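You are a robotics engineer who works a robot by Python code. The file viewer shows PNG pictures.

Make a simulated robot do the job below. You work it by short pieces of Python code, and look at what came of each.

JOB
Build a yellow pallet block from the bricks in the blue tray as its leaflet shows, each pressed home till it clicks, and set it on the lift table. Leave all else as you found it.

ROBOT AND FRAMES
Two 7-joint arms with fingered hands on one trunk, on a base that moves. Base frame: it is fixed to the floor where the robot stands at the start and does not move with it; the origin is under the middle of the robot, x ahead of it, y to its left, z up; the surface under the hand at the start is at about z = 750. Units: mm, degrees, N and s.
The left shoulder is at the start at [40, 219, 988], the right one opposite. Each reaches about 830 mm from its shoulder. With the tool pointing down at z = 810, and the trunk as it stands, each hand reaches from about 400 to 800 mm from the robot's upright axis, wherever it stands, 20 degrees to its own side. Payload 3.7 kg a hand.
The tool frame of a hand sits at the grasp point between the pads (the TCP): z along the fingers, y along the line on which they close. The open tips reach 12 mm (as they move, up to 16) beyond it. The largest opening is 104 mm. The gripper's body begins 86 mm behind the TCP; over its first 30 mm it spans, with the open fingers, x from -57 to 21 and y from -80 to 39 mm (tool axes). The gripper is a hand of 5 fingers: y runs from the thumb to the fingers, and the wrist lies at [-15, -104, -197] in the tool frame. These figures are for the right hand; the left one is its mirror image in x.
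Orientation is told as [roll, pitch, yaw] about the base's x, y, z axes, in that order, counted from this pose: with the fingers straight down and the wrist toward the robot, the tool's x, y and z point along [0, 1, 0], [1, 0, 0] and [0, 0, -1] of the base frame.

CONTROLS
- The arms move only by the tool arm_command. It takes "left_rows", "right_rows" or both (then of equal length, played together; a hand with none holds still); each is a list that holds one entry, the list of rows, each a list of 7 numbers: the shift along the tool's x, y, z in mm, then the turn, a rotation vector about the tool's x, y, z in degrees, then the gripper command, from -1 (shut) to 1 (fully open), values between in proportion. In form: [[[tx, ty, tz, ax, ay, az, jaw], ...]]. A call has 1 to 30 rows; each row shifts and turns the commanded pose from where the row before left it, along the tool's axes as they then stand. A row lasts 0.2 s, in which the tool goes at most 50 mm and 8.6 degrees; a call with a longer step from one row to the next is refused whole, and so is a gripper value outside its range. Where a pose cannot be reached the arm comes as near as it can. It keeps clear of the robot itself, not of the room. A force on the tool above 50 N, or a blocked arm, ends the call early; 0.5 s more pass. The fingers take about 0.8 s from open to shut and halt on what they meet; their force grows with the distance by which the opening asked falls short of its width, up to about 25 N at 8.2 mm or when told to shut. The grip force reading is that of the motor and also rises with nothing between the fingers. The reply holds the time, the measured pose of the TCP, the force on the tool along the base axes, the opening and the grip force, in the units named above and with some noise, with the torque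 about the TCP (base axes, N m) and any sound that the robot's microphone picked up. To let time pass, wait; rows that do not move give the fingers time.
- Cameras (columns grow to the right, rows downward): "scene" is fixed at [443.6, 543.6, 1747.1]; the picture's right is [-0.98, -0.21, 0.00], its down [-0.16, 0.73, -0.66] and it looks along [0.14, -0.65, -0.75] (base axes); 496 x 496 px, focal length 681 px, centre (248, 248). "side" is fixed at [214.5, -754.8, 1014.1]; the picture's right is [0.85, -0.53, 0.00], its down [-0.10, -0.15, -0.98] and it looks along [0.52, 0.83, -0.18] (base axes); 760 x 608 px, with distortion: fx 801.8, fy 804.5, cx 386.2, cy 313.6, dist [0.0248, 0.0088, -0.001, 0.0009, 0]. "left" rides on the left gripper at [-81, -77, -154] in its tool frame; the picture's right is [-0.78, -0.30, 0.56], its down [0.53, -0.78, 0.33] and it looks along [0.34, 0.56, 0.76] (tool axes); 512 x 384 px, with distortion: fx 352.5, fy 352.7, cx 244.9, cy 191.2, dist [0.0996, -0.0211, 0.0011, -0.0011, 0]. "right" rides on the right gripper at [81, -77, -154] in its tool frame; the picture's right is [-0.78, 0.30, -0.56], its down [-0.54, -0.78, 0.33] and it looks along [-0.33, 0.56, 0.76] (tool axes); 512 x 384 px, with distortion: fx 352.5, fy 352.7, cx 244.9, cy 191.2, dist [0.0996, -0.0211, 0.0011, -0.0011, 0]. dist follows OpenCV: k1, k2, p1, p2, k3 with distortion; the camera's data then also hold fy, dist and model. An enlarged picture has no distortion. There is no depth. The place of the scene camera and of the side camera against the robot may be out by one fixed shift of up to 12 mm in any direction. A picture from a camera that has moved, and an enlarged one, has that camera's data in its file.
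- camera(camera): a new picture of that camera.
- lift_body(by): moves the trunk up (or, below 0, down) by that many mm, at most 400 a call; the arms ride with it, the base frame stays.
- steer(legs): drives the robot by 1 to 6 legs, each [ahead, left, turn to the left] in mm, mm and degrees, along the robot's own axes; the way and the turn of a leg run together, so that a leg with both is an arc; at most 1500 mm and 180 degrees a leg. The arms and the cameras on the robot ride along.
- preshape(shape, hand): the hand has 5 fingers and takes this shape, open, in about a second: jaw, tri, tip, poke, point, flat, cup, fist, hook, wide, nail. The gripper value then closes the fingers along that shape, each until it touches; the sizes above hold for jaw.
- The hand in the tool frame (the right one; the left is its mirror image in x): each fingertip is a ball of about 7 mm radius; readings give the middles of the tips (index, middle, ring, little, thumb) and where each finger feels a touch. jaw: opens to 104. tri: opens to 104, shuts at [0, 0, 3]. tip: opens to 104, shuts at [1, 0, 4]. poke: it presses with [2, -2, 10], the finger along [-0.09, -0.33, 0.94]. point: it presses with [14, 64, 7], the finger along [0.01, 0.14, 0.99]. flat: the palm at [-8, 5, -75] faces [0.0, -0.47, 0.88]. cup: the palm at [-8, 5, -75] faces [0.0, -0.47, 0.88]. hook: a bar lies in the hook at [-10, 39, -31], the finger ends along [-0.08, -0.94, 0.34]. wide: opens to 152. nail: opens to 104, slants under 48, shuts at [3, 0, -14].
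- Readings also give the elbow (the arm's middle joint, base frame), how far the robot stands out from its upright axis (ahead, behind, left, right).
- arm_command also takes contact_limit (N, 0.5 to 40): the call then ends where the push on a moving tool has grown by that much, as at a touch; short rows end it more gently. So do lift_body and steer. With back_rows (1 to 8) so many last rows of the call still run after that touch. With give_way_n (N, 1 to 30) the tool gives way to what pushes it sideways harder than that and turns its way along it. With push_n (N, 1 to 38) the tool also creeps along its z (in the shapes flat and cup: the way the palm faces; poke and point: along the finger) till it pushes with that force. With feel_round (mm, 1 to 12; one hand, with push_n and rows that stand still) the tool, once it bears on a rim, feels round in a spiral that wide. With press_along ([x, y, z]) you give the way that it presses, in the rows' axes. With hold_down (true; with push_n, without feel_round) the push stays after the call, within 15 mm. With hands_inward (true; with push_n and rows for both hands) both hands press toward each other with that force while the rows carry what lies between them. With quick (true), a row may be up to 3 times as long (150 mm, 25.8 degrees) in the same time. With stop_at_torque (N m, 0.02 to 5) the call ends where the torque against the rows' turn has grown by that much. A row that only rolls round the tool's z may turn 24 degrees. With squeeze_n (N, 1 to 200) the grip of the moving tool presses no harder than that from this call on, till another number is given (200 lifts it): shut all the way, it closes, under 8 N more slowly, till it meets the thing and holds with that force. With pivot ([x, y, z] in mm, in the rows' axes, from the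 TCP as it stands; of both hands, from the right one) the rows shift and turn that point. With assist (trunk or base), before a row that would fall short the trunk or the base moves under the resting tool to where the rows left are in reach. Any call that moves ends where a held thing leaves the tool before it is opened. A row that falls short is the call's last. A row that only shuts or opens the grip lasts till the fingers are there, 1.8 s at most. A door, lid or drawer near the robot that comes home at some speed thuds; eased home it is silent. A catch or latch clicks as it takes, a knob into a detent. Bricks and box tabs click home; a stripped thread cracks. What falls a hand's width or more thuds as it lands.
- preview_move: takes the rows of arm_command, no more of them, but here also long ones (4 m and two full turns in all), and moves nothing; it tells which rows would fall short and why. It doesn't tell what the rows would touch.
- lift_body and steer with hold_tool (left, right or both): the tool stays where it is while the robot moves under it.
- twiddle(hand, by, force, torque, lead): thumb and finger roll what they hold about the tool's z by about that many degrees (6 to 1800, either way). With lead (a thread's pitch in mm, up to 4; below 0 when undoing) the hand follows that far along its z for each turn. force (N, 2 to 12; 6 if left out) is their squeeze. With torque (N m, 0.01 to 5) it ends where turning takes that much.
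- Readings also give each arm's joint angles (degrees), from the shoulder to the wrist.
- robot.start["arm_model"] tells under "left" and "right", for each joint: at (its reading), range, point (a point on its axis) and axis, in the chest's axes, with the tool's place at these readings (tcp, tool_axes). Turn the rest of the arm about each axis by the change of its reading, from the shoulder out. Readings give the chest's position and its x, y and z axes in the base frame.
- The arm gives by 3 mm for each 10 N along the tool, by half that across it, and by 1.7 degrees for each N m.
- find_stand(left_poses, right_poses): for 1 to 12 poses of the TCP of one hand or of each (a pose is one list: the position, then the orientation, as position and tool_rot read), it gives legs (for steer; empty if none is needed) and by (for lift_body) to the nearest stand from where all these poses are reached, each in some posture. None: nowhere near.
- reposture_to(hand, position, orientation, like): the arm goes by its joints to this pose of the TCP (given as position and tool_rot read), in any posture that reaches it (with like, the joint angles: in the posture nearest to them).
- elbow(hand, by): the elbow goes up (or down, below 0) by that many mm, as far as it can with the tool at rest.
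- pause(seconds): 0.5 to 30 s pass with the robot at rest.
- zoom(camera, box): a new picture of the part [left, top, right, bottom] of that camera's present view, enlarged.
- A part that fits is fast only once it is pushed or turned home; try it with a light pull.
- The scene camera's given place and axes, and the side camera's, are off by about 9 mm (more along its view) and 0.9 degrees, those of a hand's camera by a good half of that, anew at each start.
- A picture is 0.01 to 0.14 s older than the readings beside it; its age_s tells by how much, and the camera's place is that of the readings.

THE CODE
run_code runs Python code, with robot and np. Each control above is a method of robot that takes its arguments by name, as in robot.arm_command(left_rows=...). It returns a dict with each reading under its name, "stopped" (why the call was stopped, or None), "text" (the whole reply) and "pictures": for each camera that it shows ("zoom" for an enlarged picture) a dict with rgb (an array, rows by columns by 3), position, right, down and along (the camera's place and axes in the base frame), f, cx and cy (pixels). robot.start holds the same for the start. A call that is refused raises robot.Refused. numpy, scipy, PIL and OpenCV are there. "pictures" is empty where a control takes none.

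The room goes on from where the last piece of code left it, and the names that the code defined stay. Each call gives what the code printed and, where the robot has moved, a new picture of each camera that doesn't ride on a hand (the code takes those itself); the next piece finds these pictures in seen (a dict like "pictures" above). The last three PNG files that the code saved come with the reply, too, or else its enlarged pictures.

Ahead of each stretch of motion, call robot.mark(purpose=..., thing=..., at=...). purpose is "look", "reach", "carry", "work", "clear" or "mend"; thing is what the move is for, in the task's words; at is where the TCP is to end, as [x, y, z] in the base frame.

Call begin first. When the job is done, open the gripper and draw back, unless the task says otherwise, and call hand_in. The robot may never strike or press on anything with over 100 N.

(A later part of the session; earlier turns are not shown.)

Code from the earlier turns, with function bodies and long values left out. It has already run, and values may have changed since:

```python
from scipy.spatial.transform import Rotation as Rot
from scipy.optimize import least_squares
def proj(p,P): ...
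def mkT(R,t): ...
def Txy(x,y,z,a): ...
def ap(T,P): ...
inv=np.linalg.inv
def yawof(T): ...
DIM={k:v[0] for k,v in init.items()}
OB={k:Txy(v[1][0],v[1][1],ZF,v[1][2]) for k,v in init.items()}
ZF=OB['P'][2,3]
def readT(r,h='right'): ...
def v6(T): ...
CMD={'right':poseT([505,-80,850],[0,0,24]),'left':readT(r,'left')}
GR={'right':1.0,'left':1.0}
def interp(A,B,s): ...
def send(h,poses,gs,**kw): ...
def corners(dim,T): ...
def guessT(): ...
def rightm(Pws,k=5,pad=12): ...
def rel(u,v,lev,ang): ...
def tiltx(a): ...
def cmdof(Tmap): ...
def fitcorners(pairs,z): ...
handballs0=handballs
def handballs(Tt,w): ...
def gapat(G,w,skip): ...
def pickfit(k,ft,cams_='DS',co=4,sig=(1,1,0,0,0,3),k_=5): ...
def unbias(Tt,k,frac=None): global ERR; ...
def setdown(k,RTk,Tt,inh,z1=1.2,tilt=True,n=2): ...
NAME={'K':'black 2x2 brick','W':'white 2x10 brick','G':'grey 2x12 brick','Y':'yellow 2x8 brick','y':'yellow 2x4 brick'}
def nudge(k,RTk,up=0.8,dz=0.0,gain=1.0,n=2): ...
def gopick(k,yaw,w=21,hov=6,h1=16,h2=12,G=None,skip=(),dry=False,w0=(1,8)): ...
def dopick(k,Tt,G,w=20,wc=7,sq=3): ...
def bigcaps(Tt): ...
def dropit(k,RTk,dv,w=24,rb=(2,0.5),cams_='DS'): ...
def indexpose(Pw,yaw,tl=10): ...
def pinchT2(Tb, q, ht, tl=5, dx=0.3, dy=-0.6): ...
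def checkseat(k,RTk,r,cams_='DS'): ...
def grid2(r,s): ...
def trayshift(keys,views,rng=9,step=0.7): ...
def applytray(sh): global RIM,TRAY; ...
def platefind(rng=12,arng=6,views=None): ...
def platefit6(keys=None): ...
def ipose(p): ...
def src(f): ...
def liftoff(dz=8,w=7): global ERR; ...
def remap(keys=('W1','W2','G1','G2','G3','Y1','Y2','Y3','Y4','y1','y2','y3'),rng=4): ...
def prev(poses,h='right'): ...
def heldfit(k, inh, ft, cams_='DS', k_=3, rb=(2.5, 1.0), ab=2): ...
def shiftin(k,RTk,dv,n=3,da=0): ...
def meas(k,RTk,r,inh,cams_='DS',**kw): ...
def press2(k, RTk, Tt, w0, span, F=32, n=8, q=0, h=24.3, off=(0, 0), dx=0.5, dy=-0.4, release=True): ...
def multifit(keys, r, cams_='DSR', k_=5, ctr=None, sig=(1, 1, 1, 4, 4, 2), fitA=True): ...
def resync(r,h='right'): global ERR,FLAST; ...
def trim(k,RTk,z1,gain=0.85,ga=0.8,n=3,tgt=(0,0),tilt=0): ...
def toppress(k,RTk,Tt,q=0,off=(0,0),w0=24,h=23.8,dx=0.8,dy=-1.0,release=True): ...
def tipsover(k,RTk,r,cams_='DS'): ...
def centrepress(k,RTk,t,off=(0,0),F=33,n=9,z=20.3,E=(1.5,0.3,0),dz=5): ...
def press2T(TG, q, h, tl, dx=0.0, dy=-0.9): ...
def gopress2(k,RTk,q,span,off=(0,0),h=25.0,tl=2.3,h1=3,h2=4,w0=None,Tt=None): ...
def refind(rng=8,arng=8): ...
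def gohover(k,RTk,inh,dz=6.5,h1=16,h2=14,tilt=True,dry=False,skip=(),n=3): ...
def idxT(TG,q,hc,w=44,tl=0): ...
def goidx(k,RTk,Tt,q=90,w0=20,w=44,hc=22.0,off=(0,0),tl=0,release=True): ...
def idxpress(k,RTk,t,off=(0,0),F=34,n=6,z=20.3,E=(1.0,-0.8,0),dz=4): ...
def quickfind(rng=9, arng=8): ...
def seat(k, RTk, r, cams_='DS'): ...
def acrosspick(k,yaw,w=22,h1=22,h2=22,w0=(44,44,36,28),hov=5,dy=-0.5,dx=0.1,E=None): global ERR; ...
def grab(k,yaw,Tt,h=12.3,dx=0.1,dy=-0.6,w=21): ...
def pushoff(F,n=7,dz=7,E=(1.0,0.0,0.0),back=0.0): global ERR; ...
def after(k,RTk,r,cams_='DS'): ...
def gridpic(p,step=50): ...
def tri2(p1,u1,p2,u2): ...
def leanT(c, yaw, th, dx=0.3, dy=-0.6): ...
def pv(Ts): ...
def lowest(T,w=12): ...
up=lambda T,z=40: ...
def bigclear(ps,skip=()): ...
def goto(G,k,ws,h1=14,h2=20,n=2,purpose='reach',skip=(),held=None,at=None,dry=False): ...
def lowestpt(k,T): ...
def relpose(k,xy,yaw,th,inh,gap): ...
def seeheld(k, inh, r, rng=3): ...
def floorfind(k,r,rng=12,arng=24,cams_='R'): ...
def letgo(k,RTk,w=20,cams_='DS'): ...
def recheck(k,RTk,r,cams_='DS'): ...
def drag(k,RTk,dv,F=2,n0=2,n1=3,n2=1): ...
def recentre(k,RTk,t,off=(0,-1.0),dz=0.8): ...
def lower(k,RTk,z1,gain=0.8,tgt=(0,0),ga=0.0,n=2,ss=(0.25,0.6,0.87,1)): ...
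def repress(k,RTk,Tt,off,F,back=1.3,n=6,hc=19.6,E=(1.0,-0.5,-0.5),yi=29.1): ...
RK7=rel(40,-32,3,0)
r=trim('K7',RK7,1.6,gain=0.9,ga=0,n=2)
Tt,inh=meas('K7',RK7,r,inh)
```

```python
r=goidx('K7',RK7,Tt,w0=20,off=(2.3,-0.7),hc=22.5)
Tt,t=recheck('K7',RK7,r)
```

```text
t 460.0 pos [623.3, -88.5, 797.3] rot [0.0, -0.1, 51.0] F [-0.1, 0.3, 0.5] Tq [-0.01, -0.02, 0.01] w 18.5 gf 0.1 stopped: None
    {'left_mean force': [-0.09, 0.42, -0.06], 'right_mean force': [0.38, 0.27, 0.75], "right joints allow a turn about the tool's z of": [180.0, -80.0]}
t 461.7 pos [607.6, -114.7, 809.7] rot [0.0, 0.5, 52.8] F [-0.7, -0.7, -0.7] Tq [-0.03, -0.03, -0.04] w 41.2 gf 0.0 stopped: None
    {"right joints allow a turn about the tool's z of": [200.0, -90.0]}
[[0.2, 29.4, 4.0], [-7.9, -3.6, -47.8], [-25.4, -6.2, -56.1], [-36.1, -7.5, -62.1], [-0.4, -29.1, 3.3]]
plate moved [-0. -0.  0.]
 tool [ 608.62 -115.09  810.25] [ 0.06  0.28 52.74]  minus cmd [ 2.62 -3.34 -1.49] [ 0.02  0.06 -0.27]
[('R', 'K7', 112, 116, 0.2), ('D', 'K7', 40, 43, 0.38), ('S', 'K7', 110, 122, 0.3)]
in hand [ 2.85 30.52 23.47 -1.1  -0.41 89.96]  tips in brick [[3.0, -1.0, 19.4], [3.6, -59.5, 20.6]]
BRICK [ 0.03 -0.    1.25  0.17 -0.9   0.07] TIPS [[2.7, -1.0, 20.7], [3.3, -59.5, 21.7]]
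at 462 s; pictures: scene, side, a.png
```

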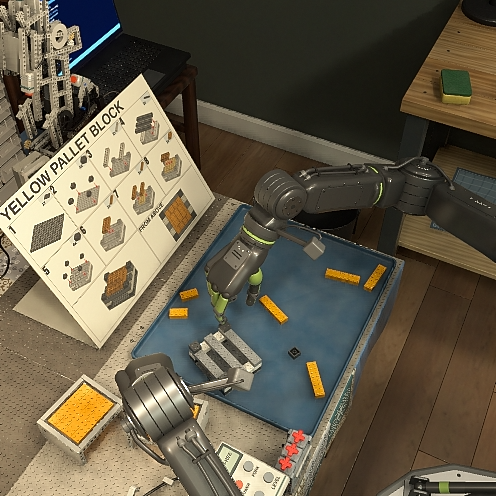

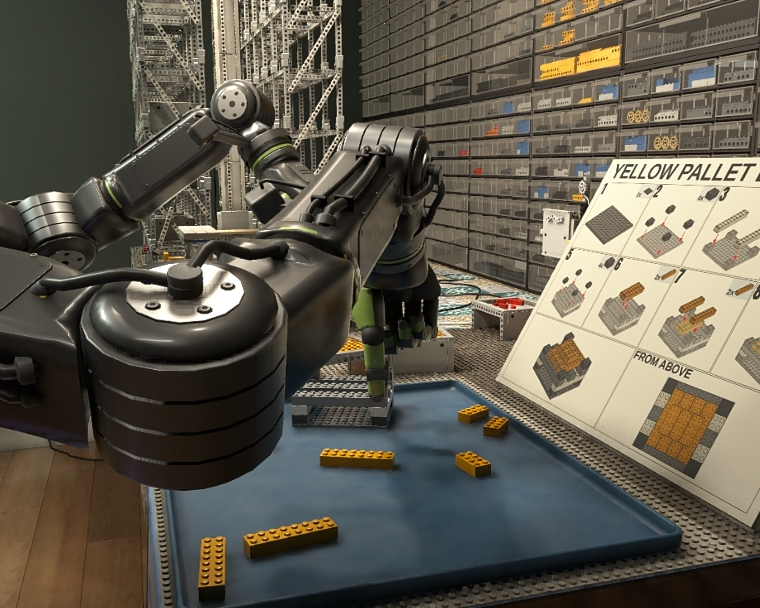

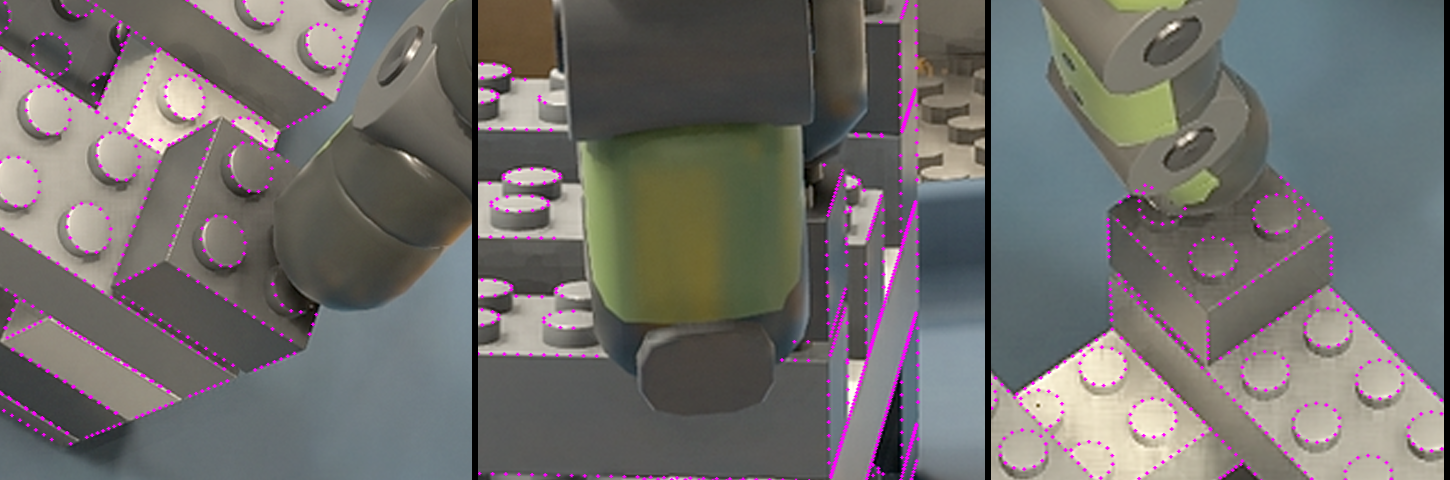

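```python
robot.mark(purpose='work',thing=NAME['K'],at=(Txy(0,0,-3,0)@CMD['right'])[:3,3].tolist())
r=pushoff(26,n=6,E=(1.0,-0.5,-0.5),dz=8,back=1.5)
Tt=after('K7',RK7,r)
sh=remap(('Y1','Y2','Y3','Y4','y1','y2','y3'),rng=4);M=applytray(sh)
```

```text
t 463.4 pos [607.8, -114.8, 805.8] rot [-0.3, -1.9, 52.6] F [-1.9, -1.6, 23.6] Tq [0.61, -0.36, 0.04] w 43.3 gf 0.0 stopped: None
    {'left_mean force': [0.3, 0.06, 0.15], 'right_mean force': [-1.51, -0.11, 23.75], 'right_touch': [[3.0, 30.2, 11.1], None, None, None, None], "right joints allow a turn about the tool's z of": [200.0, -90.0], 'heard': 'click'}
[[0.7, 28.4, 2.9], [-7.9, -3.6, -47.8], [-25.4, -6.2, -56.1], [-36.1, -7.5, -62.1], [-0.1, -30.8, 3.7]]
t 464.4 pos [609.4, -114.0, 814.1] rot [0.1, 0.4, 52.7] F [-0.3, -0.2, 0.2] Tq [0.0, 0.03, 0.0] w 44.7 gf 0.0 stopped: None
    {"right joints allow a turn about the tool's z of": [190.0, -90.0]}
[(2509, 1.4, [1.0, 1.0]), (2146, 0.0, [1.0, 1.0]), (2007, 2.7, [1.0, 1.0])]
[('R', 'A', 2748, 3071, 0.33), ('D', 'A', 2688, 3035, 0.33), ('S', 'A', 2725, 3593, 0.24)]
plate moved [ 0.45 -0.02 -0.28]
 tool [ 609.68 -115.07  813.04] [ 0.08  0.21 52.72]  minus cmd [ 0.28 -1.07 -1.06] [ 0.04 -0.02 -0.29]
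[(146, (0, 0, 0)), (100, (0.7, 5, 0)), (95, (0.7, 0, -5.0)), (82, (0.7, -5, 0)), (81, (0.7, 0, 5.0)), (69, (1.45, 0, 0))]
[('R', 'K7', 121, 122, 0.24), ('D', 'K7', 47, 58, 0.35), ('S', 'K7', 121, 130, 0.4)]
PLATE [613.87 -39.05 -36.18] SEAT [ 0.09 -0.02 -0.03  0.3  -0.5  -0.03]
K7 flush
{'Y1': ([0.0, 0.5], 2.3), 'Y2': ([0.0, 0.5], 2.8), 'Y3': ([0.0, 0.5], 3.4), 'Y4': ([0.5, 0.0], 2.2), 'y1': ([0.0, 0.0], 2.4), 'y2': ([0.0, 0.5], 2.4), 'y3': ([0.0, 0.0], 1.9)}
tray [ 0.08  0.28 -0.06] 0.4
tray total [ 2.43 -0.15 -0.4 ]
at 464 s; pictures: scene, side, a.png
```

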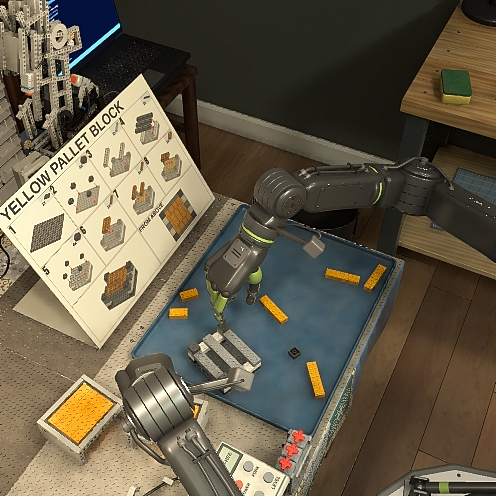

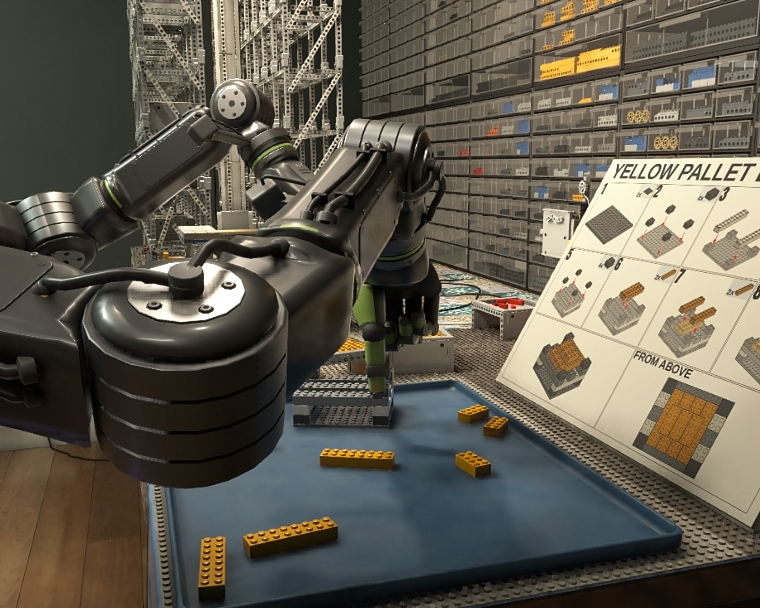

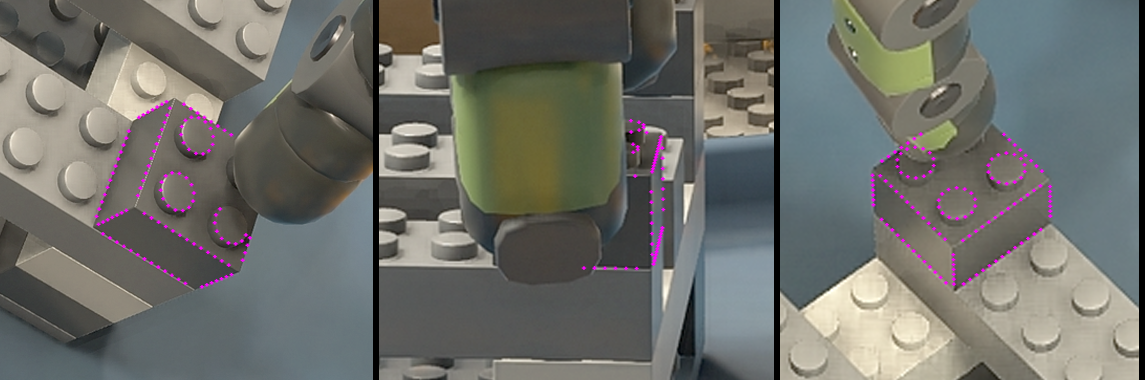

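```python
c5=ap(OB['K5'],np.array([[0,0,0.]]))[0];c5[2]=ZF+9.7
yaw5=np.degrees(np.arctan2(OB['K5'][1,0],OB['K5'][0,0]));print(c5,yaw5,OB['K5'][:3,2])
ERR=np.array([0.8,-1.0,-0.5])
for th in (38,-55):
  for dxy in((0,0),(5,-15)):
    T=leanT(c5+[*dxy,0],yaw5,th);print(th,dxy,lowest(T,24),gapat(T,24,('K5',)),bigclear([cmdof(T)],('K5',)),ap(T,np.array([[81,-77,-154.]]))[0].round(0),pv([up(T),T])[:40])
RK5=rel(-40,-32,3,0)
c=ap(OB['P']@RK5,np.array([[0,0,5.0]]))[0];T=leanT(c,yawof(OB['P'])+90,-52);print(gapat(T,12,('K5',)),gapat(T,22,('K5',)),bigclear([cmdof(T)],('K5',)))
G=leanT(c5,yaw5,38)
ps=goto(up(G,9),'K5',[44,44,36,28,25],h1=14,h2=36,dry=True)
```

```text
[500.61 -83.62 760.48] 51.285748977396835 [ 0. -0. -1.]
38 (0, 0) (np.float64(-0.2), array([ 41., 163., 162.,  16.])) [(18.3, 'Y1'), (20.9, 'G3')] [(16, 'floor')] [ 479. -164.  934.] every row is in reach
38 (5, -15) (np.float64(-0.2), array([ 41., 163., 162.,  16.])) [(13.2, 'Y1'), (29.7, 'G3')] [(16, 'floor')] [ 484. -179.  934.] every row is in reach
-55 (0, 0) (np.float64(1.2), array([31., 13., 29., 39.])) [(14.4, 'Y4'), (23.7, 'rim')] [(13, 'floor')] [316. -34. 785.] every row is in reach
-55 (5, -15) (np.float64(1.2), array([31., 13., 29., 39.])) [(23.6, 'Y4'), (28.2, 'rim')] [(13, 'floor')] [321. -49. 785.] every row is in reach
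[(-1.5, 'G3'), (1.1, 'G2')] [(-1.5, 'G2'), (3.0, 'G3')] [(40, 'G2')]
10 [38.    0.   51.29] [(5.6, 'K7'), (9.0, 'K7'), (11.5, 'K7'), (15.6, 'K7'), (26.1, 'G3'), (28.1, 'G3'), (29.1, 'G3'), (24.7, 'K5'), (16.7, 'K5'), (6.1, 'K5')] (25, 'floor')
every row is in reach
at 464 s; pictures: scene, side
```

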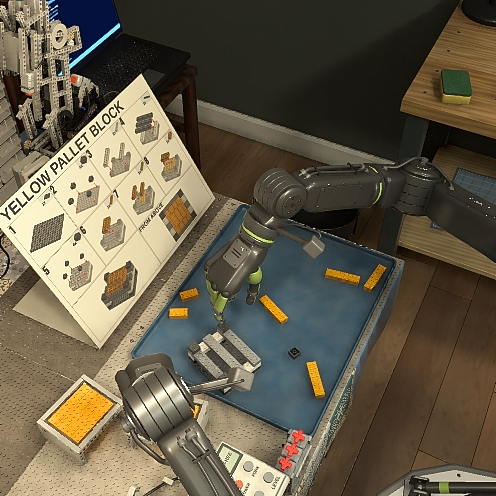

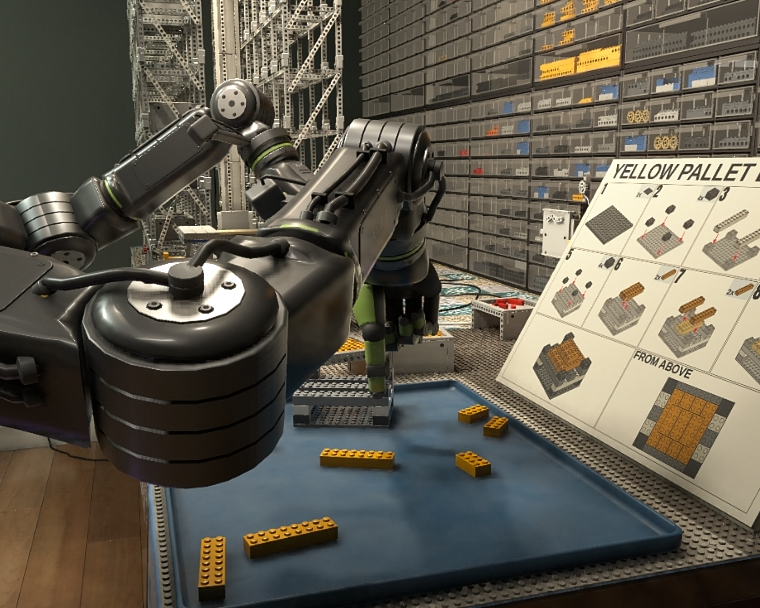

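```python
r=goto(up(G,9),'K5',[44,44,36,28,25],h1=14,h2=36,purpose='mend',at=G,n=3)
Tt=pickfit('K5',r['right_fingertips'],k_=5,co=5,sig=(0.3,0.3,0.2,0.3,0.3,1.0));Tt=unbias(Tt,'K5')
```

```text
10 [38.    0.   51.29] [(5.6, 'K7'), (9.0, 'K7'), (11.5, 'K7'), (15.6, 'K7'), (26.1, 'G3'), (28.1, 'G3'), (29.1, 'G3'), (24.7, 'K5'), (16.7, 'K5'), (6.1, 'K5')] (25, 'floor')
every row is in reach
t 467.5 pos [501.1, -83.1, 777.4] rot [37.9, 0.4, 50.9] F [0.0, -0.2, -0.5] Tq [0.01, -0.01, -0.01] w 24.6 gf 0.2 stopped: None
    {'left_mean force': [-0.11, 0.01, -0.08], 'right_mean force': [0.03, -0.08, 0.08], "right joints allow a turn about the tool's z of": [180.0, -80.0]}
[[0.4, 19.6, 3.1], [-9.0, -3.6, -47.1], [-25.4, -6.2, -56.1], [-36.1, -7.5, -62.1], [0.7, -20.9, 2.5]]
[('R', 'K5', 50, 50, 0.19), ('D', 'K5', 17, 72, 0.91), ('S', 'K5', 45, 48, 0.16)]
K5 moved [ 0.04  0.15  0.02 -0.08  0.1  -0.17]
 tool [500.85 -83.84 776.42] [38.01  0.04 51.23]  minus cmd [-0.99 -0.47  1.18] [ 0.01  0.04 -0.05]
tips in brick [[19.5, -1.6, -9.5], [-21.0, -1.6, -10.3]] TCP over floor 23.03
at 468 s; pictures: scene, side, a.png
```

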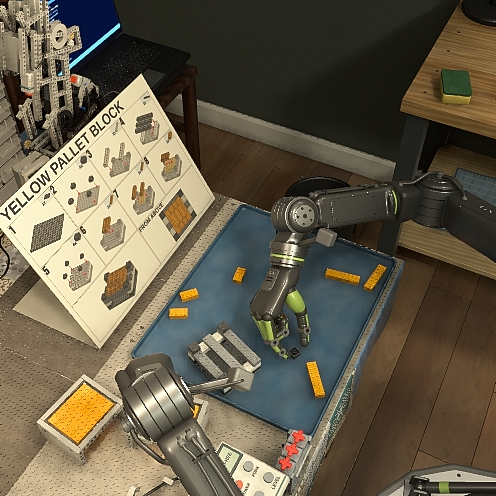

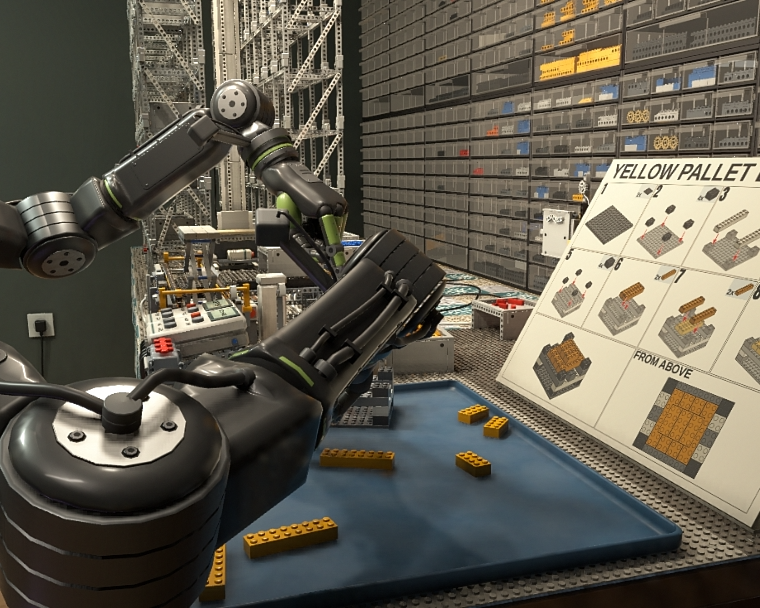

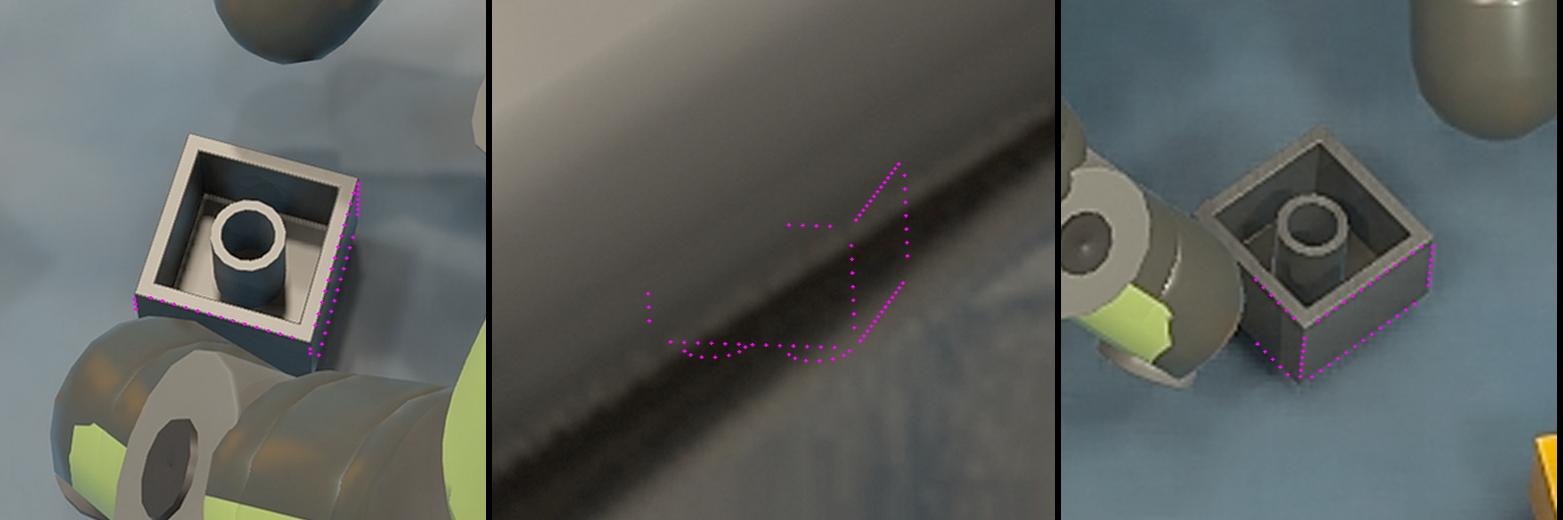

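```python
print(v6(Tt), v6(G), v6(OB['K5']))
```

```text
BA0 (M, dims=True)
C (cam, name=None)
Rview ()
Rz (a)
Txy (x, y, z, a)
Z (cam, box, name=None)
acrosspick (k, yaw, w=22, h1=22, h2=22, w0=(44, 44, 36, 28), hov=5, dy=-0.5, dx=0.1, E=None)
after (k, RTk, r, cams_='DS')
align (k, TG, dz, Tt, inh, tilt=False)
ap (T, P)
applytray (sh)
arc (B, h1=35, h2=35, A=None, vmax=38, n=None, r0=0.12, r1=0.88)
asmparts ()
bigcaps (Tt)
bigclear (ps, skip=())
boxedges (T, p, h=9.6, a=7.82)
brickpts (dim)
cage (T, h, du=0.4, dv=-0.4)
camR (p)
camT (p)
caps_hide (p, caps)
centrepress (k, RTk, t, off=(0, 0), F=33, n=9, z=20.3, E=(1.5, 0.3, 0), dz=5)
checkseat (k, RTk, r, cams_='DS')
chest (bx, by, hd, dz=0)
clearance (poses, ws, held=None, skip=(), start=None)
cmdof (Tmap)
coarse (p, dim, T, rng=6, arng=6, others=(), astep=1.5, hide=None, zs=(0,))
corners (dim, T)
corrected (Tgoal, Tt)
cropv (p, c, hw, s)
dT (v)
dopick (k, Tt, G, w=20, wc=7, sq=3)
dots (p, UV, scale=1, gam=0.6)
down (A, B, ss=(0.25, 0.6, 0.87, 1))
drag (k, RTk, dv, F=2, n0=2, n1=3, n2=1)
draw (p, objs, crop=True, scale=1, pad=30)
drawfit (allp, objs, hd, ctrP, oth=(), name='a.png', H=520)
dropit (k, RTk, dv, w=24, rb=(2, 0.5), cams_='DS')
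ease (n)
eul (x, y, z=0)
fitbox (T, ps)
fitcircle (p, C3, rad, a0, a1, rng=1.5)
fitcorners (pairs, z)
fixfit (k, rng=3, arng=6, cams='SD', show_=True)
fk (h, q, full=False)
floorT (k, yaw, h=12.5, dx=0.3, dy=-0.6, du=0)
floorfind (k, r, rng=12, arng=24, cams_='R')
gapat (G, w, skip)
gmag (p, uv, nr, sig=1.0)
gohover (k, RTk, inh, dz=6.5, h1=16, h2=14, tilt=True, dry=False, skip=(), n=3)
goidx (k, RTk, Tt, q=90, w0=20, w=44, hc=22.0, off=(0, 0), tl=0, release=True)
gopick (k, yaw, w=21, hov=6, h1=16, h2=12, G=None, skip=(), dry=False, w0=(1, 8))
gopress2 (k, RTk, q, span, off=(0, 0), h=25.0, tl=2.3, h1=3, h2=4, w0=None, Tt=None)
goto (G, k, ws, h1=14, h2=20, n=2, purpose='reach', skip=(), held=None, at=None, dry=False)
grab (k, yaw, Tt, h=12.3, dx=0.1, dy=-0.6, w=21)
graspN (k, yaw, dz=0, du=0, dv=0)
graspT (k, yaw, dz=0.6, du=0, dv=0)
grid (r, rz=0, st=0.35)
grid2 (r, s)
gridpic (p, step=50)
gscore (p, parts, T, others, hide, D, sig=2.0)
guessT ()
gw (w)
handballs (Tt, w)
handballs0 (Tt, w)
handcaps (Tt, w, m=0.6)
hd (Pw, c)
hd2 (Pw, c)
heldfit (k, inh, ft, cams_='DS', k_=3, rb=(2.5, 1.0), ab=2)
hoverpose (RT, dz, inh, tilt=True)
idxT (TG, q, hc, w=44, tl=0)
idxpress (k, RTk, t, off=(0, 0), F=34, n=6, z=20.3, E=(1.0, -0.8, 0), dz=4)
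ik (h, Tc, q0, it=60, center=0.0)
indexpose (Pw, yaw, tl=10)
interp (A, B, s)
ipose (p)
jointfit (vs, grp, free, iters=(0.8, 0.5, 0.3), verbose=True)
leanT (c, yaw, th, dx=0.3, dy=-0.6)
leftpose (Pw, rot)
letgo (k, RTk, w=20, cams_='DS')
level (T, Tb, inh)
liftoff (dz=8, w=7)
line (h, B, n=None, vmax=35)
locate (p, keys, rngs=(1.0, 0.5, 0.3), hide=None, co=3, verbose=True, sr=0.15)
lookat (keys, loc, w, co=3, k=5, extra=None)
lower (k, RTk, z1, gain=0.8, tgt=(0, 0), ga=0.0, n=2, ss=(0.25, 0.6, 0.87, 1))
lowest (T, w=12)
lowestpt (k, T)
matches (p, dim, T, rng=0.6, others=(), kinds=(0, 1, 2, 3, 4), hide=None, sig=1.0)
meas (k, RTk, r, inh, cams_='DS', **kw)
measure (k, guess, ft, held=True, rp=1.5, rb=(1.5, 1.0), ab=3, co=3, cams_='DS', sig=(2, 2, 2, 6, 6, 6), ap_=0, draw_=True, k_=5)
mkT (R, t)
model2d (p, dim, T, others=(), step=1.0, kinds=(0, 1, 2, 3, 4), hide=None)
mosaic (cam, box, k=6)
moved (p, D)
multifit (keys, r, cams_='DSR', k_=5, ctr=None, sig=(1, 1, 1, 4, 4, 2), fitA=True)
nailT (Tb, h=5.5, q=0, dx=1.8, dy=-2.5)
nailz (p, uv, Tt, y)
nudge (k, RTk, up=0.8, dz=0.0, gain=1.0, n=2)
occluded (Pw, cw, objs)
onz (p, uv, z)
over (k, h, du=0, dv=0, ang=0)
pickfit (k, ft, cams_='DS', co=4, sig=(1, 1, 0, 0, 0, 3), k_=5)
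pinchT (Tb, q, hi, tl=-6, dx=0.4, dy=-0.3)
pinchT2 (Tb, q, ht, tl=5, dx=0.3, dy=-0.6)
platefind (rng=12, arng=6, views=None)
platefit6 (keys=None)
poseT (pos, rot)
prep (p, sig=1.0)
press2 (k, RTk, Tt, w0, span, F=32, n=8, q=0, h=24.3, off=(0, 0), dx=0.5, dy=-0.4, release=True)
press2T (TG, q, h, tl, dx=0.0, dy=-0.9)
pressT (Tb, q, h, dx=0.3, dy=-0.6)
prev (poses, h='right')
proj (p, P)
push (h, F, n=6, g=None, **kw)
pushoff (F, n=7, dz=7, E=(1.0, 0.0, 0.0), back=0.0)
pv (Ts)
pxmm (p, T)
quickfind (rng=9, arng=8)
ray (p, uv)
readT (r, h='right')
recentre (k, RTk, t, off=(0, -1.0), dz=0.8)
recheck (k, RTk, r, cams_='DS')
refind (rng=8, arng=8)
refine (p, dim, T, dof=(0, 1, 5), others=(), rngs=(0.8, 0.5, 0.3), prior=None, hide=None, kinds=(0, 1, 2, 3, 4))
rel (u, v, lev, ang)
relpose (k, xy, yaw, th, inh, gap)
remap (keys=('W1', 'W2', 'G1', 'G2', 'G3', 'Y1', 'Y2', 'Y3', 'Y4', 'y1', 'y2', 'y3'), rng=4)
rep (p, tag='')
repress (k, RTk, Tt, off, F, back=1.3, n=6, hc=19.6, E=(1.0, -0.5, -0.5), yi=29.1)
resid (p, T, m)
resync (r, h='right')
rightm (Pws, k=5, pad=12)
ring (p, C3, rad)
rotof (T)
rowto (A, B, g)
samples (dim, c, step=1.0, ns=14, use_studs=True)
save (p, name)
scenez (Pw, k=6)
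sdf_box (dim, T, P)
sdf_rim (P)
seat (k, RTk, r, cams_='DS')
seeheld (k, inh, r, rng=3)
send (h, poses, gs, **kw)
send2 (pl, gl, pr_, gr, **kw)
setasm (TP)
setdown (k, RTk, Tt, inh, z1=1.2, tilt=True, n=2)
shiftin (k, RTk, dv, n=3, da=0)
show (r, h='right')
sidez (Pw, k=6)
slideto (k, RT, Tt, gain=1.0, dz=0)
src (f)
studs (dim)
sv (im, name)
swingpt (ang, d)
target (u, v, lev, ang)
thumbpose (Pw, yaw=40, tl=-10)
tiltx (a)
tipcaps (Tt, ft, m=0.5)
tipsover (k, RTk, r, cams_='DS')
tocmd (Tmap)
toolmap (p)
toppress (k, RTk, Tt, q=0, off=(0, 0), w0=24, h=23.8, dx=0.8, dy=-1.0, release=True)
topview (p, z, x0, x1, y0, y1, s=2.0, grid=50)
torows (h, poses, gs)
trayshift (keys, views, rng=9, step=0.7)
tri (obs)
tri2 (p1, u1, p2, u2)
trim (k, RTk, z1, gain=0.85, ga=0.8, n=3, tgt=(0, 0), tilt=0)
unbias (Tt, k, frac=None)
uncrop (p_, c, xy, half=24)
up (T, z=40)
v6 (T)
withT (p, T)
yawof (T)
zoomat (cam, pref, Pw, k=6)
[ 500.93  -84.7   775.1   -47.57 -135.15  -16.33] [ 502.9   -84.69  763.14  -47.5  -135.19  -16.35] [500.75 -83.68 762.06 162.13  78.13   0.19]
at 468 s; pictures: none, as the robot has not moved
```

```python
print(gapat(G,24,['K5']), lowest(G,24))
r=dopick('K5',Tt,G,w=24,wc=7,sq=3)
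Tt,inh=heldfit('K5',inv(guessT())@OB['K5'],r['right_fingertips'],ab=0.01,k_=5)
print(v6(OB['K5']))
```

```text
[(18.3, 'Y1'), (20.9, 'G3')] (np.float64(-0.2), array([ 41., 163., 162.,  16.]))
t 469.0 pos [501.3, -83.9, 765.6] rot [37.9, 0.2, 50.7] F [1.4, -1.7, 4.6] Tq [-0.03, 0.03, -0.02] w 10.1 gf 2.9 stopped: None
    {'left_mean force': [0.04, 0.08, -0.26], 'right_mean force': [0.66, -1.2, 4.47], 'right_touch': [[-1.8, 12.6, 8.8], None, None, None, [-3.5, -14.2, 9.3]], "right joints allow a turn about the tool's z of": [180.0, -80.0]}
[[1.4, 13.5, 5.5], [-9.0, -3.6, -47.1], [-25.4, -6.2, -56.1], [-36.1, -7.5, -62.1], [0.9, -15.4, 3.9]]
[('R', 'K5', 42, 44, 0.11)]
in hand [  2.23   0.72   2.86   5.02 148.59 -17.2 ]  tips in brick [[11.8, -0.6, 5.6], [-16.1, 0.6, -2.2]]
[ 500.6   -81.93  762.25 -150.98  -71.54  -12.88]
at 469 s; pictures: scene, side, a.png
```

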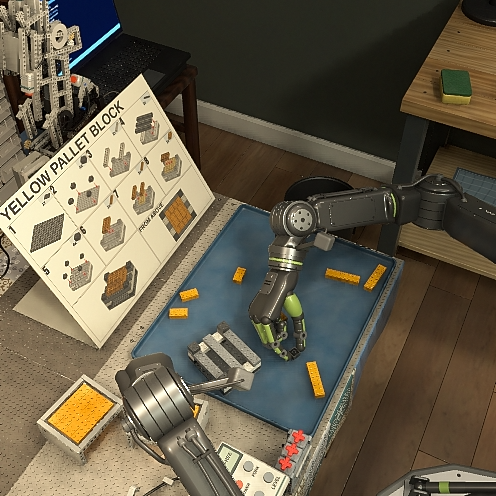

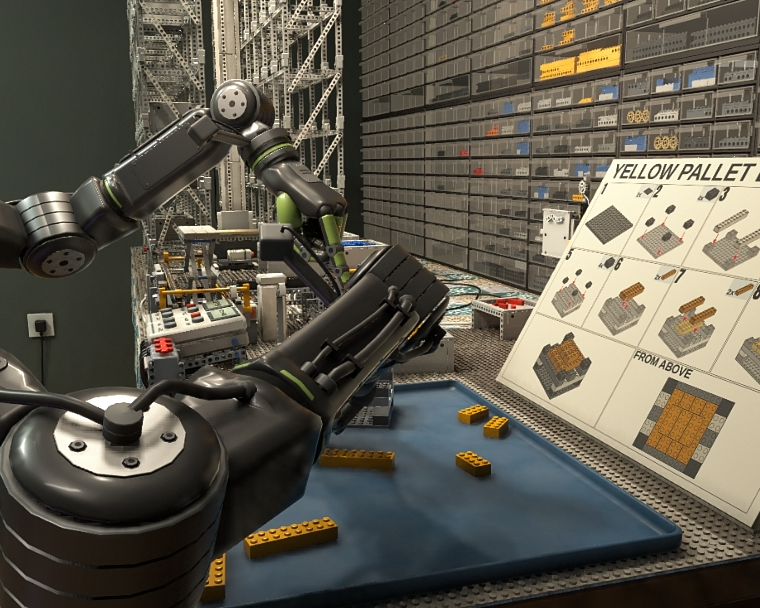

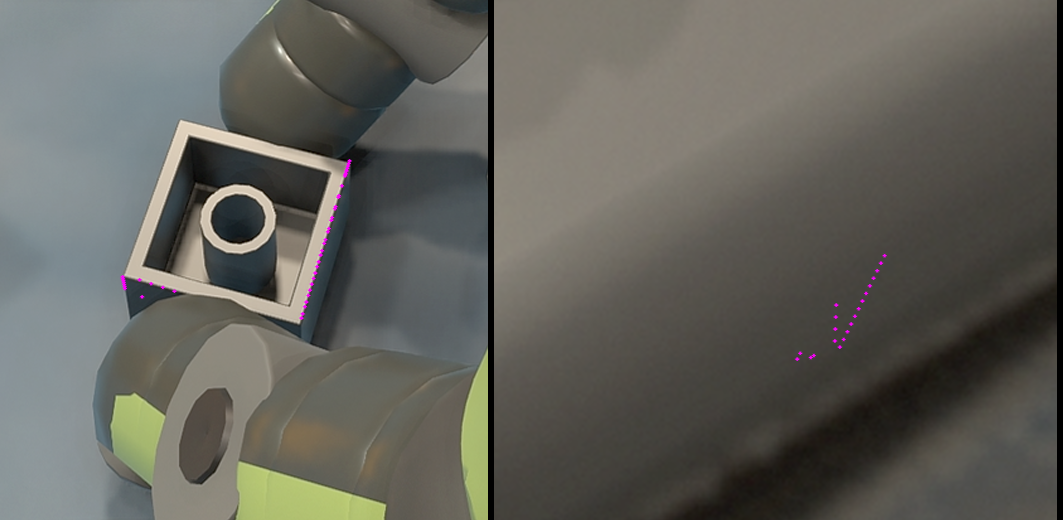

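```python
Tt=guessT()
prox=Txy(500.7,-82.5,ZF+1.7,51.3)
Pc=ap(prox,np.array([[a,b,9.6] for a,b in ((7.9,7.9),(7.9,-7.9),(-7.9,-7.9),(-7.9,7.9))]))
pr=rightm(corners(DIM['K5'],prox),5,14)
uv=proj(pr,Pc);print(uv.round(1),pr['rgb'].shape)
from PIL import Image,ImageDraw
im=Image.fromarray(np.ascontiguousarray(pr['rgb']).astype(np.uint8));d=ImageDraw.Draw(im)
for q in uv: d.ellipse([q[0]-2,q[1]-2,q[0]+2,q[1]+2],fill=(255,0,0))
im=im.resize((im.width*2,im.height*2));im.save('a.png');print(im.size)
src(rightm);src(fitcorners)
```

```text
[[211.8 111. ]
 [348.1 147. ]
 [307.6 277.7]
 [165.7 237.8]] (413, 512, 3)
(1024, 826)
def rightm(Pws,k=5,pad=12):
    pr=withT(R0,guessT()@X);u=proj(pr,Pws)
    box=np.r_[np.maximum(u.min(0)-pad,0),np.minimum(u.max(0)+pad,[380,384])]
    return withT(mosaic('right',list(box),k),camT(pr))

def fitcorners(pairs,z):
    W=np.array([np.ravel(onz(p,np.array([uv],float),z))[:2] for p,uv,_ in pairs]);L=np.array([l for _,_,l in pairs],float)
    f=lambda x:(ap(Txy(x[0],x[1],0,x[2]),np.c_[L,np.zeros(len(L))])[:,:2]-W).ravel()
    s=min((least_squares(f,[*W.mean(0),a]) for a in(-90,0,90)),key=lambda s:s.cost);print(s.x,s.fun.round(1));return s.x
at 469 s; pictures: a.png
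```

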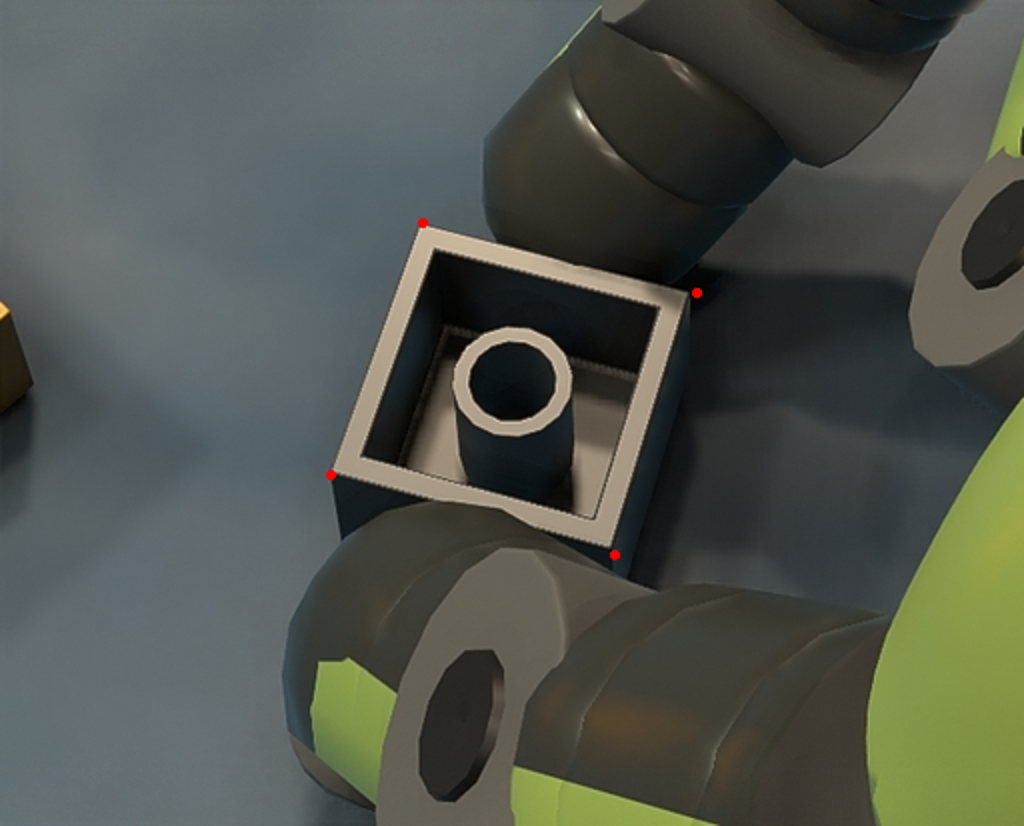

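```python
obs=np.array([(212,112),(345.5,146),(306.5,274),(166.5,237)],float)-0.25
Lc=np.array([[a,b,9.6] for a,b in ((7.9,7.9),(7.9,-7.9),(-7.9,-7.9),(-7.9,7.9))])
f_=lambda x:(proj(pr,ap(Txy(*x),Lc))-obs).ravel()
s=least_squares(f_,[500.7,-82.5,ZF+1.7,51.3]);print(s.x-[0,0,ZF,0],s.fun.round(1))
Tb=Txy(*s.x)@mkT(Rot.from_rotvec([np.pi,0,0]).as_matrix(),[0,0,9.6])
inh=inv(Tt)@Tb
print('tips in brick',ap(inv(inh),np.array(r['right_fingertips'])[[0,4]]).round(1))
print('Tt',v6(Tt),'read',v6(readT(r)),'CMD',v6(CMD['right']))
print('studs dir in tool',inh[:3,2].round(2))
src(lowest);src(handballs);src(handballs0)
```

```text
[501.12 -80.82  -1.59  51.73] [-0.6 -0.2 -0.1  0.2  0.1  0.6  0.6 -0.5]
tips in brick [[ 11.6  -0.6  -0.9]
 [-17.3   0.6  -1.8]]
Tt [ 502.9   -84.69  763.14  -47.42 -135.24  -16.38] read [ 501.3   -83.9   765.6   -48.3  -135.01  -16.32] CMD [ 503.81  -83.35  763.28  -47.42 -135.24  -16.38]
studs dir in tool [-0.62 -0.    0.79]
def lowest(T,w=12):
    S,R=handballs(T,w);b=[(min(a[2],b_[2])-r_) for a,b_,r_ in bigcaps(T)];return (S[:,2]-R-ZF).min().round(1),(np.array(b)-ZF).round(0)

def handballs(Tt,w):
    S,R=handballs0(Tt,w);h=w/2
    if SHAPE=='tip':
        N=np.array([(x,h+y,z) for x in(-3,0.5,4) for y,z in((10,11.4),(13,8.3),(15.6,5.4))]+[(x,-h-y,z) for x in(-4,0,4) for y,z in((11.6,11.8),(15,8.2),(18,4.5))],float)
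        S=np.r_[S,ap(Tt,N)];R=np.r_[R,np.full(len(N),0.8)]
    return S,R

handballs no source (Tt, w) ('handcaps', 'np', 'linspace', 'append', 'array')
at 469 s; pictures: none, as the robot has not moved
```

```python
Tb=Txy(500.7,-82.5,ZF+1.7,51.5)@mkT(Rot.from_rotvec([np.pi,0,0]).as_matrix(),[0,0,9.6]);inh=inv(Tt)@Tb
A=CMD['right'];B=Txy(0,0,8,0)@A
robot.mark(purpose='mend',thing=NAME['K'],at=B[:3,3].tolist())
r=send('right',[interp(A,B,.4),B,B,B],GR['right']);print(r['right_fingertips'])
Tt=guessT();prox=Txy(500.7,-82.5,ZF+1.7+8,51.3)
Pc=ap(prox,Lc)
pr=rightm(corners(DIM['K5'],prox),5,14)
uv=proj(pr,Pc);print(uv.round(1),pr['rgb'].shape)
im=Image.fromarray(np.ascontiguousarray(pr['rgb']).astype(np.uint8));d=ImageDraw.Draw(im)
for q in uv: d.ellipse([q[0]-2,q[1]-2,q[0]+2,q[1]+2],fill=(255,0,0))
im=im.resize((im.width*2,im.height*2));im.save('a.png');print(im.size)
```

```text
t 470.0 pos [500.1, -83.9, 773.0] rot [37.8, 0.3, 50.9] F [0.1, 1.1, 0.6] Tq [0.0, -0.01, 0.0] w 9.1 gf 2.6 stopped: None
    {'left_mean force': [0.33, 0.18, 0.33], 'right_mean force': [-0.05, -0.24, 0.34], 'right_touch': [[-0.2, 8.3, 4.4], None, None, None, [-0.1, -7.2, 4.6]], "right joints allow a turn about the tool's z of": [180.0, -80.0]}
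[[0.1, 13.4, 3.8], [-9.3, -2.7, -52.5], [-25.3, -5.3, -61.6], [-36.0, -7.1, -65.6], [0.1, -13.7, 3.6]]
[[211.8 111. ]
 [348.1 147. ]
 [307.6 277.7]
 [165.7 237.8]] (413, 512, 3)
(1024, 826)
at 470 s; pictures: scene, side, a.png
```

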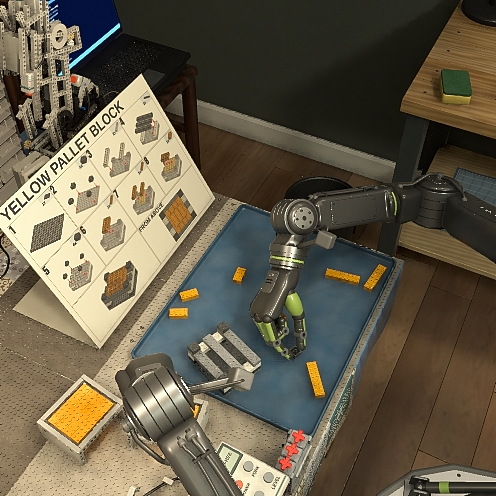

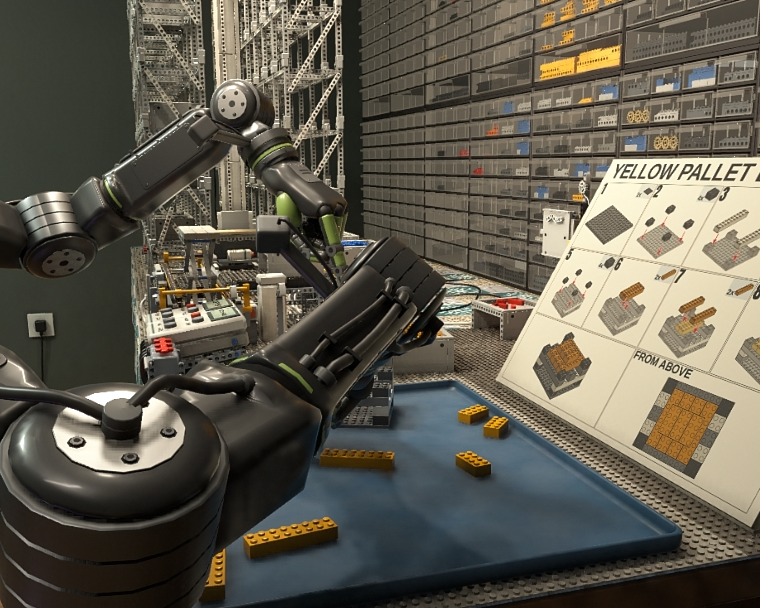

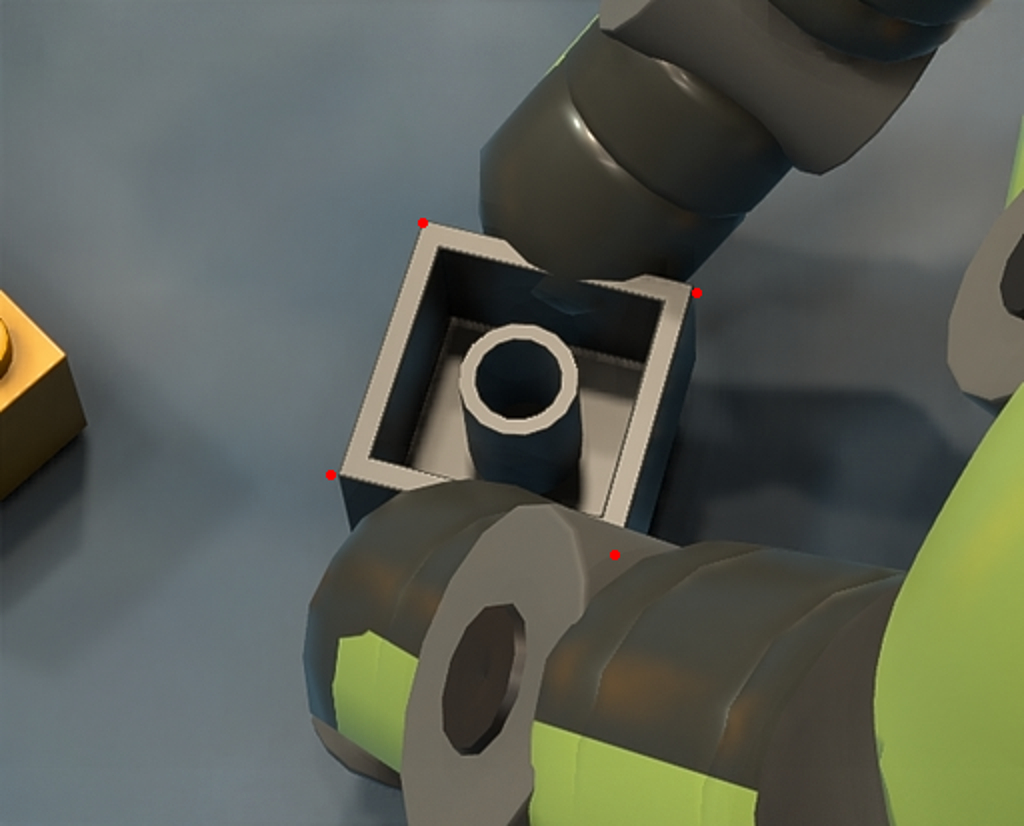

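```python
obs=np.array([(424,222),(692,286),(341,475)],float)/2-0.25
f_=lambda x:(proj(pr,ap(Txy(x[0],x[1],ZF+9.7,x[2]),Lc[[0,1,3]]*[.99,.99,1]))-obs).ravel()
s=least_squares(f_,[500.7,-82.5,51.3]);print(s.x,s.fun.round(1))
Tb=Txy(s.x[0],s.x[1],ZF+9.7,s.x[2])@mkT(Rot.from_rotvec([np.pi,0,0]).as_matrix(),[0,0,9.6]);inh=inv(Tt)@Tb
print('tips in brick',ap(inv(inh),np.array(r['right_fingertips'])[[0,4]]).round(1))
OB['K5']=Tb
for th in (-48,-52,-55):
    G=relpose('K5',np.array(c5[:2])+[5,-15],yaw5,th,inh,2.0)
    print(th,(G@inh)[:3,2].round(2),v6(G)[:3]-[0,0,ZF],lowest(G,10),lowest(G,24),gapat(G,24,['K5']),pv([G]))
```

```text
[500.96 -82.29  53.1 ] [-0.7  0.   1.3 -0.2 -0.5  0.1]
tips in brick [[ 12.7   1.    1.9]
 [-14.4   0.3   1.7]]
-48 [ 0.78 -0.62 -0.07] [504.05 -96.61  13.2 ] (np.float64(1.5), array([41., 35., 52., 44.])) (np.float64(1.5), array([41., 35., 52., 44.])) [(27.1, 'Y4'), (37.1, 'rim')] every row is in reach
-52 [ 0.78 -0.63 -0.  ] [503.91 -96.49  13.15] (np.float64(1.9), array([36., 23., 40., 42.])) (np.float64(1.9), array([36., 23., 40., 42.])) [(25.7, 'Y4'), (32.5, 'rim')] every row is in reach
-55 [ 0.78 -0.63  0.05] [503.82 -96.42  13.08] (np.float64(2.2), array([32., 14., 30., 40.])) (np.float64(2.2), array([32., 14., 30., 40.])) [(24.4, 'Y4'), (29.0, 'rim')] every row is in reach
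at 470 s; pictures: scene, side
```

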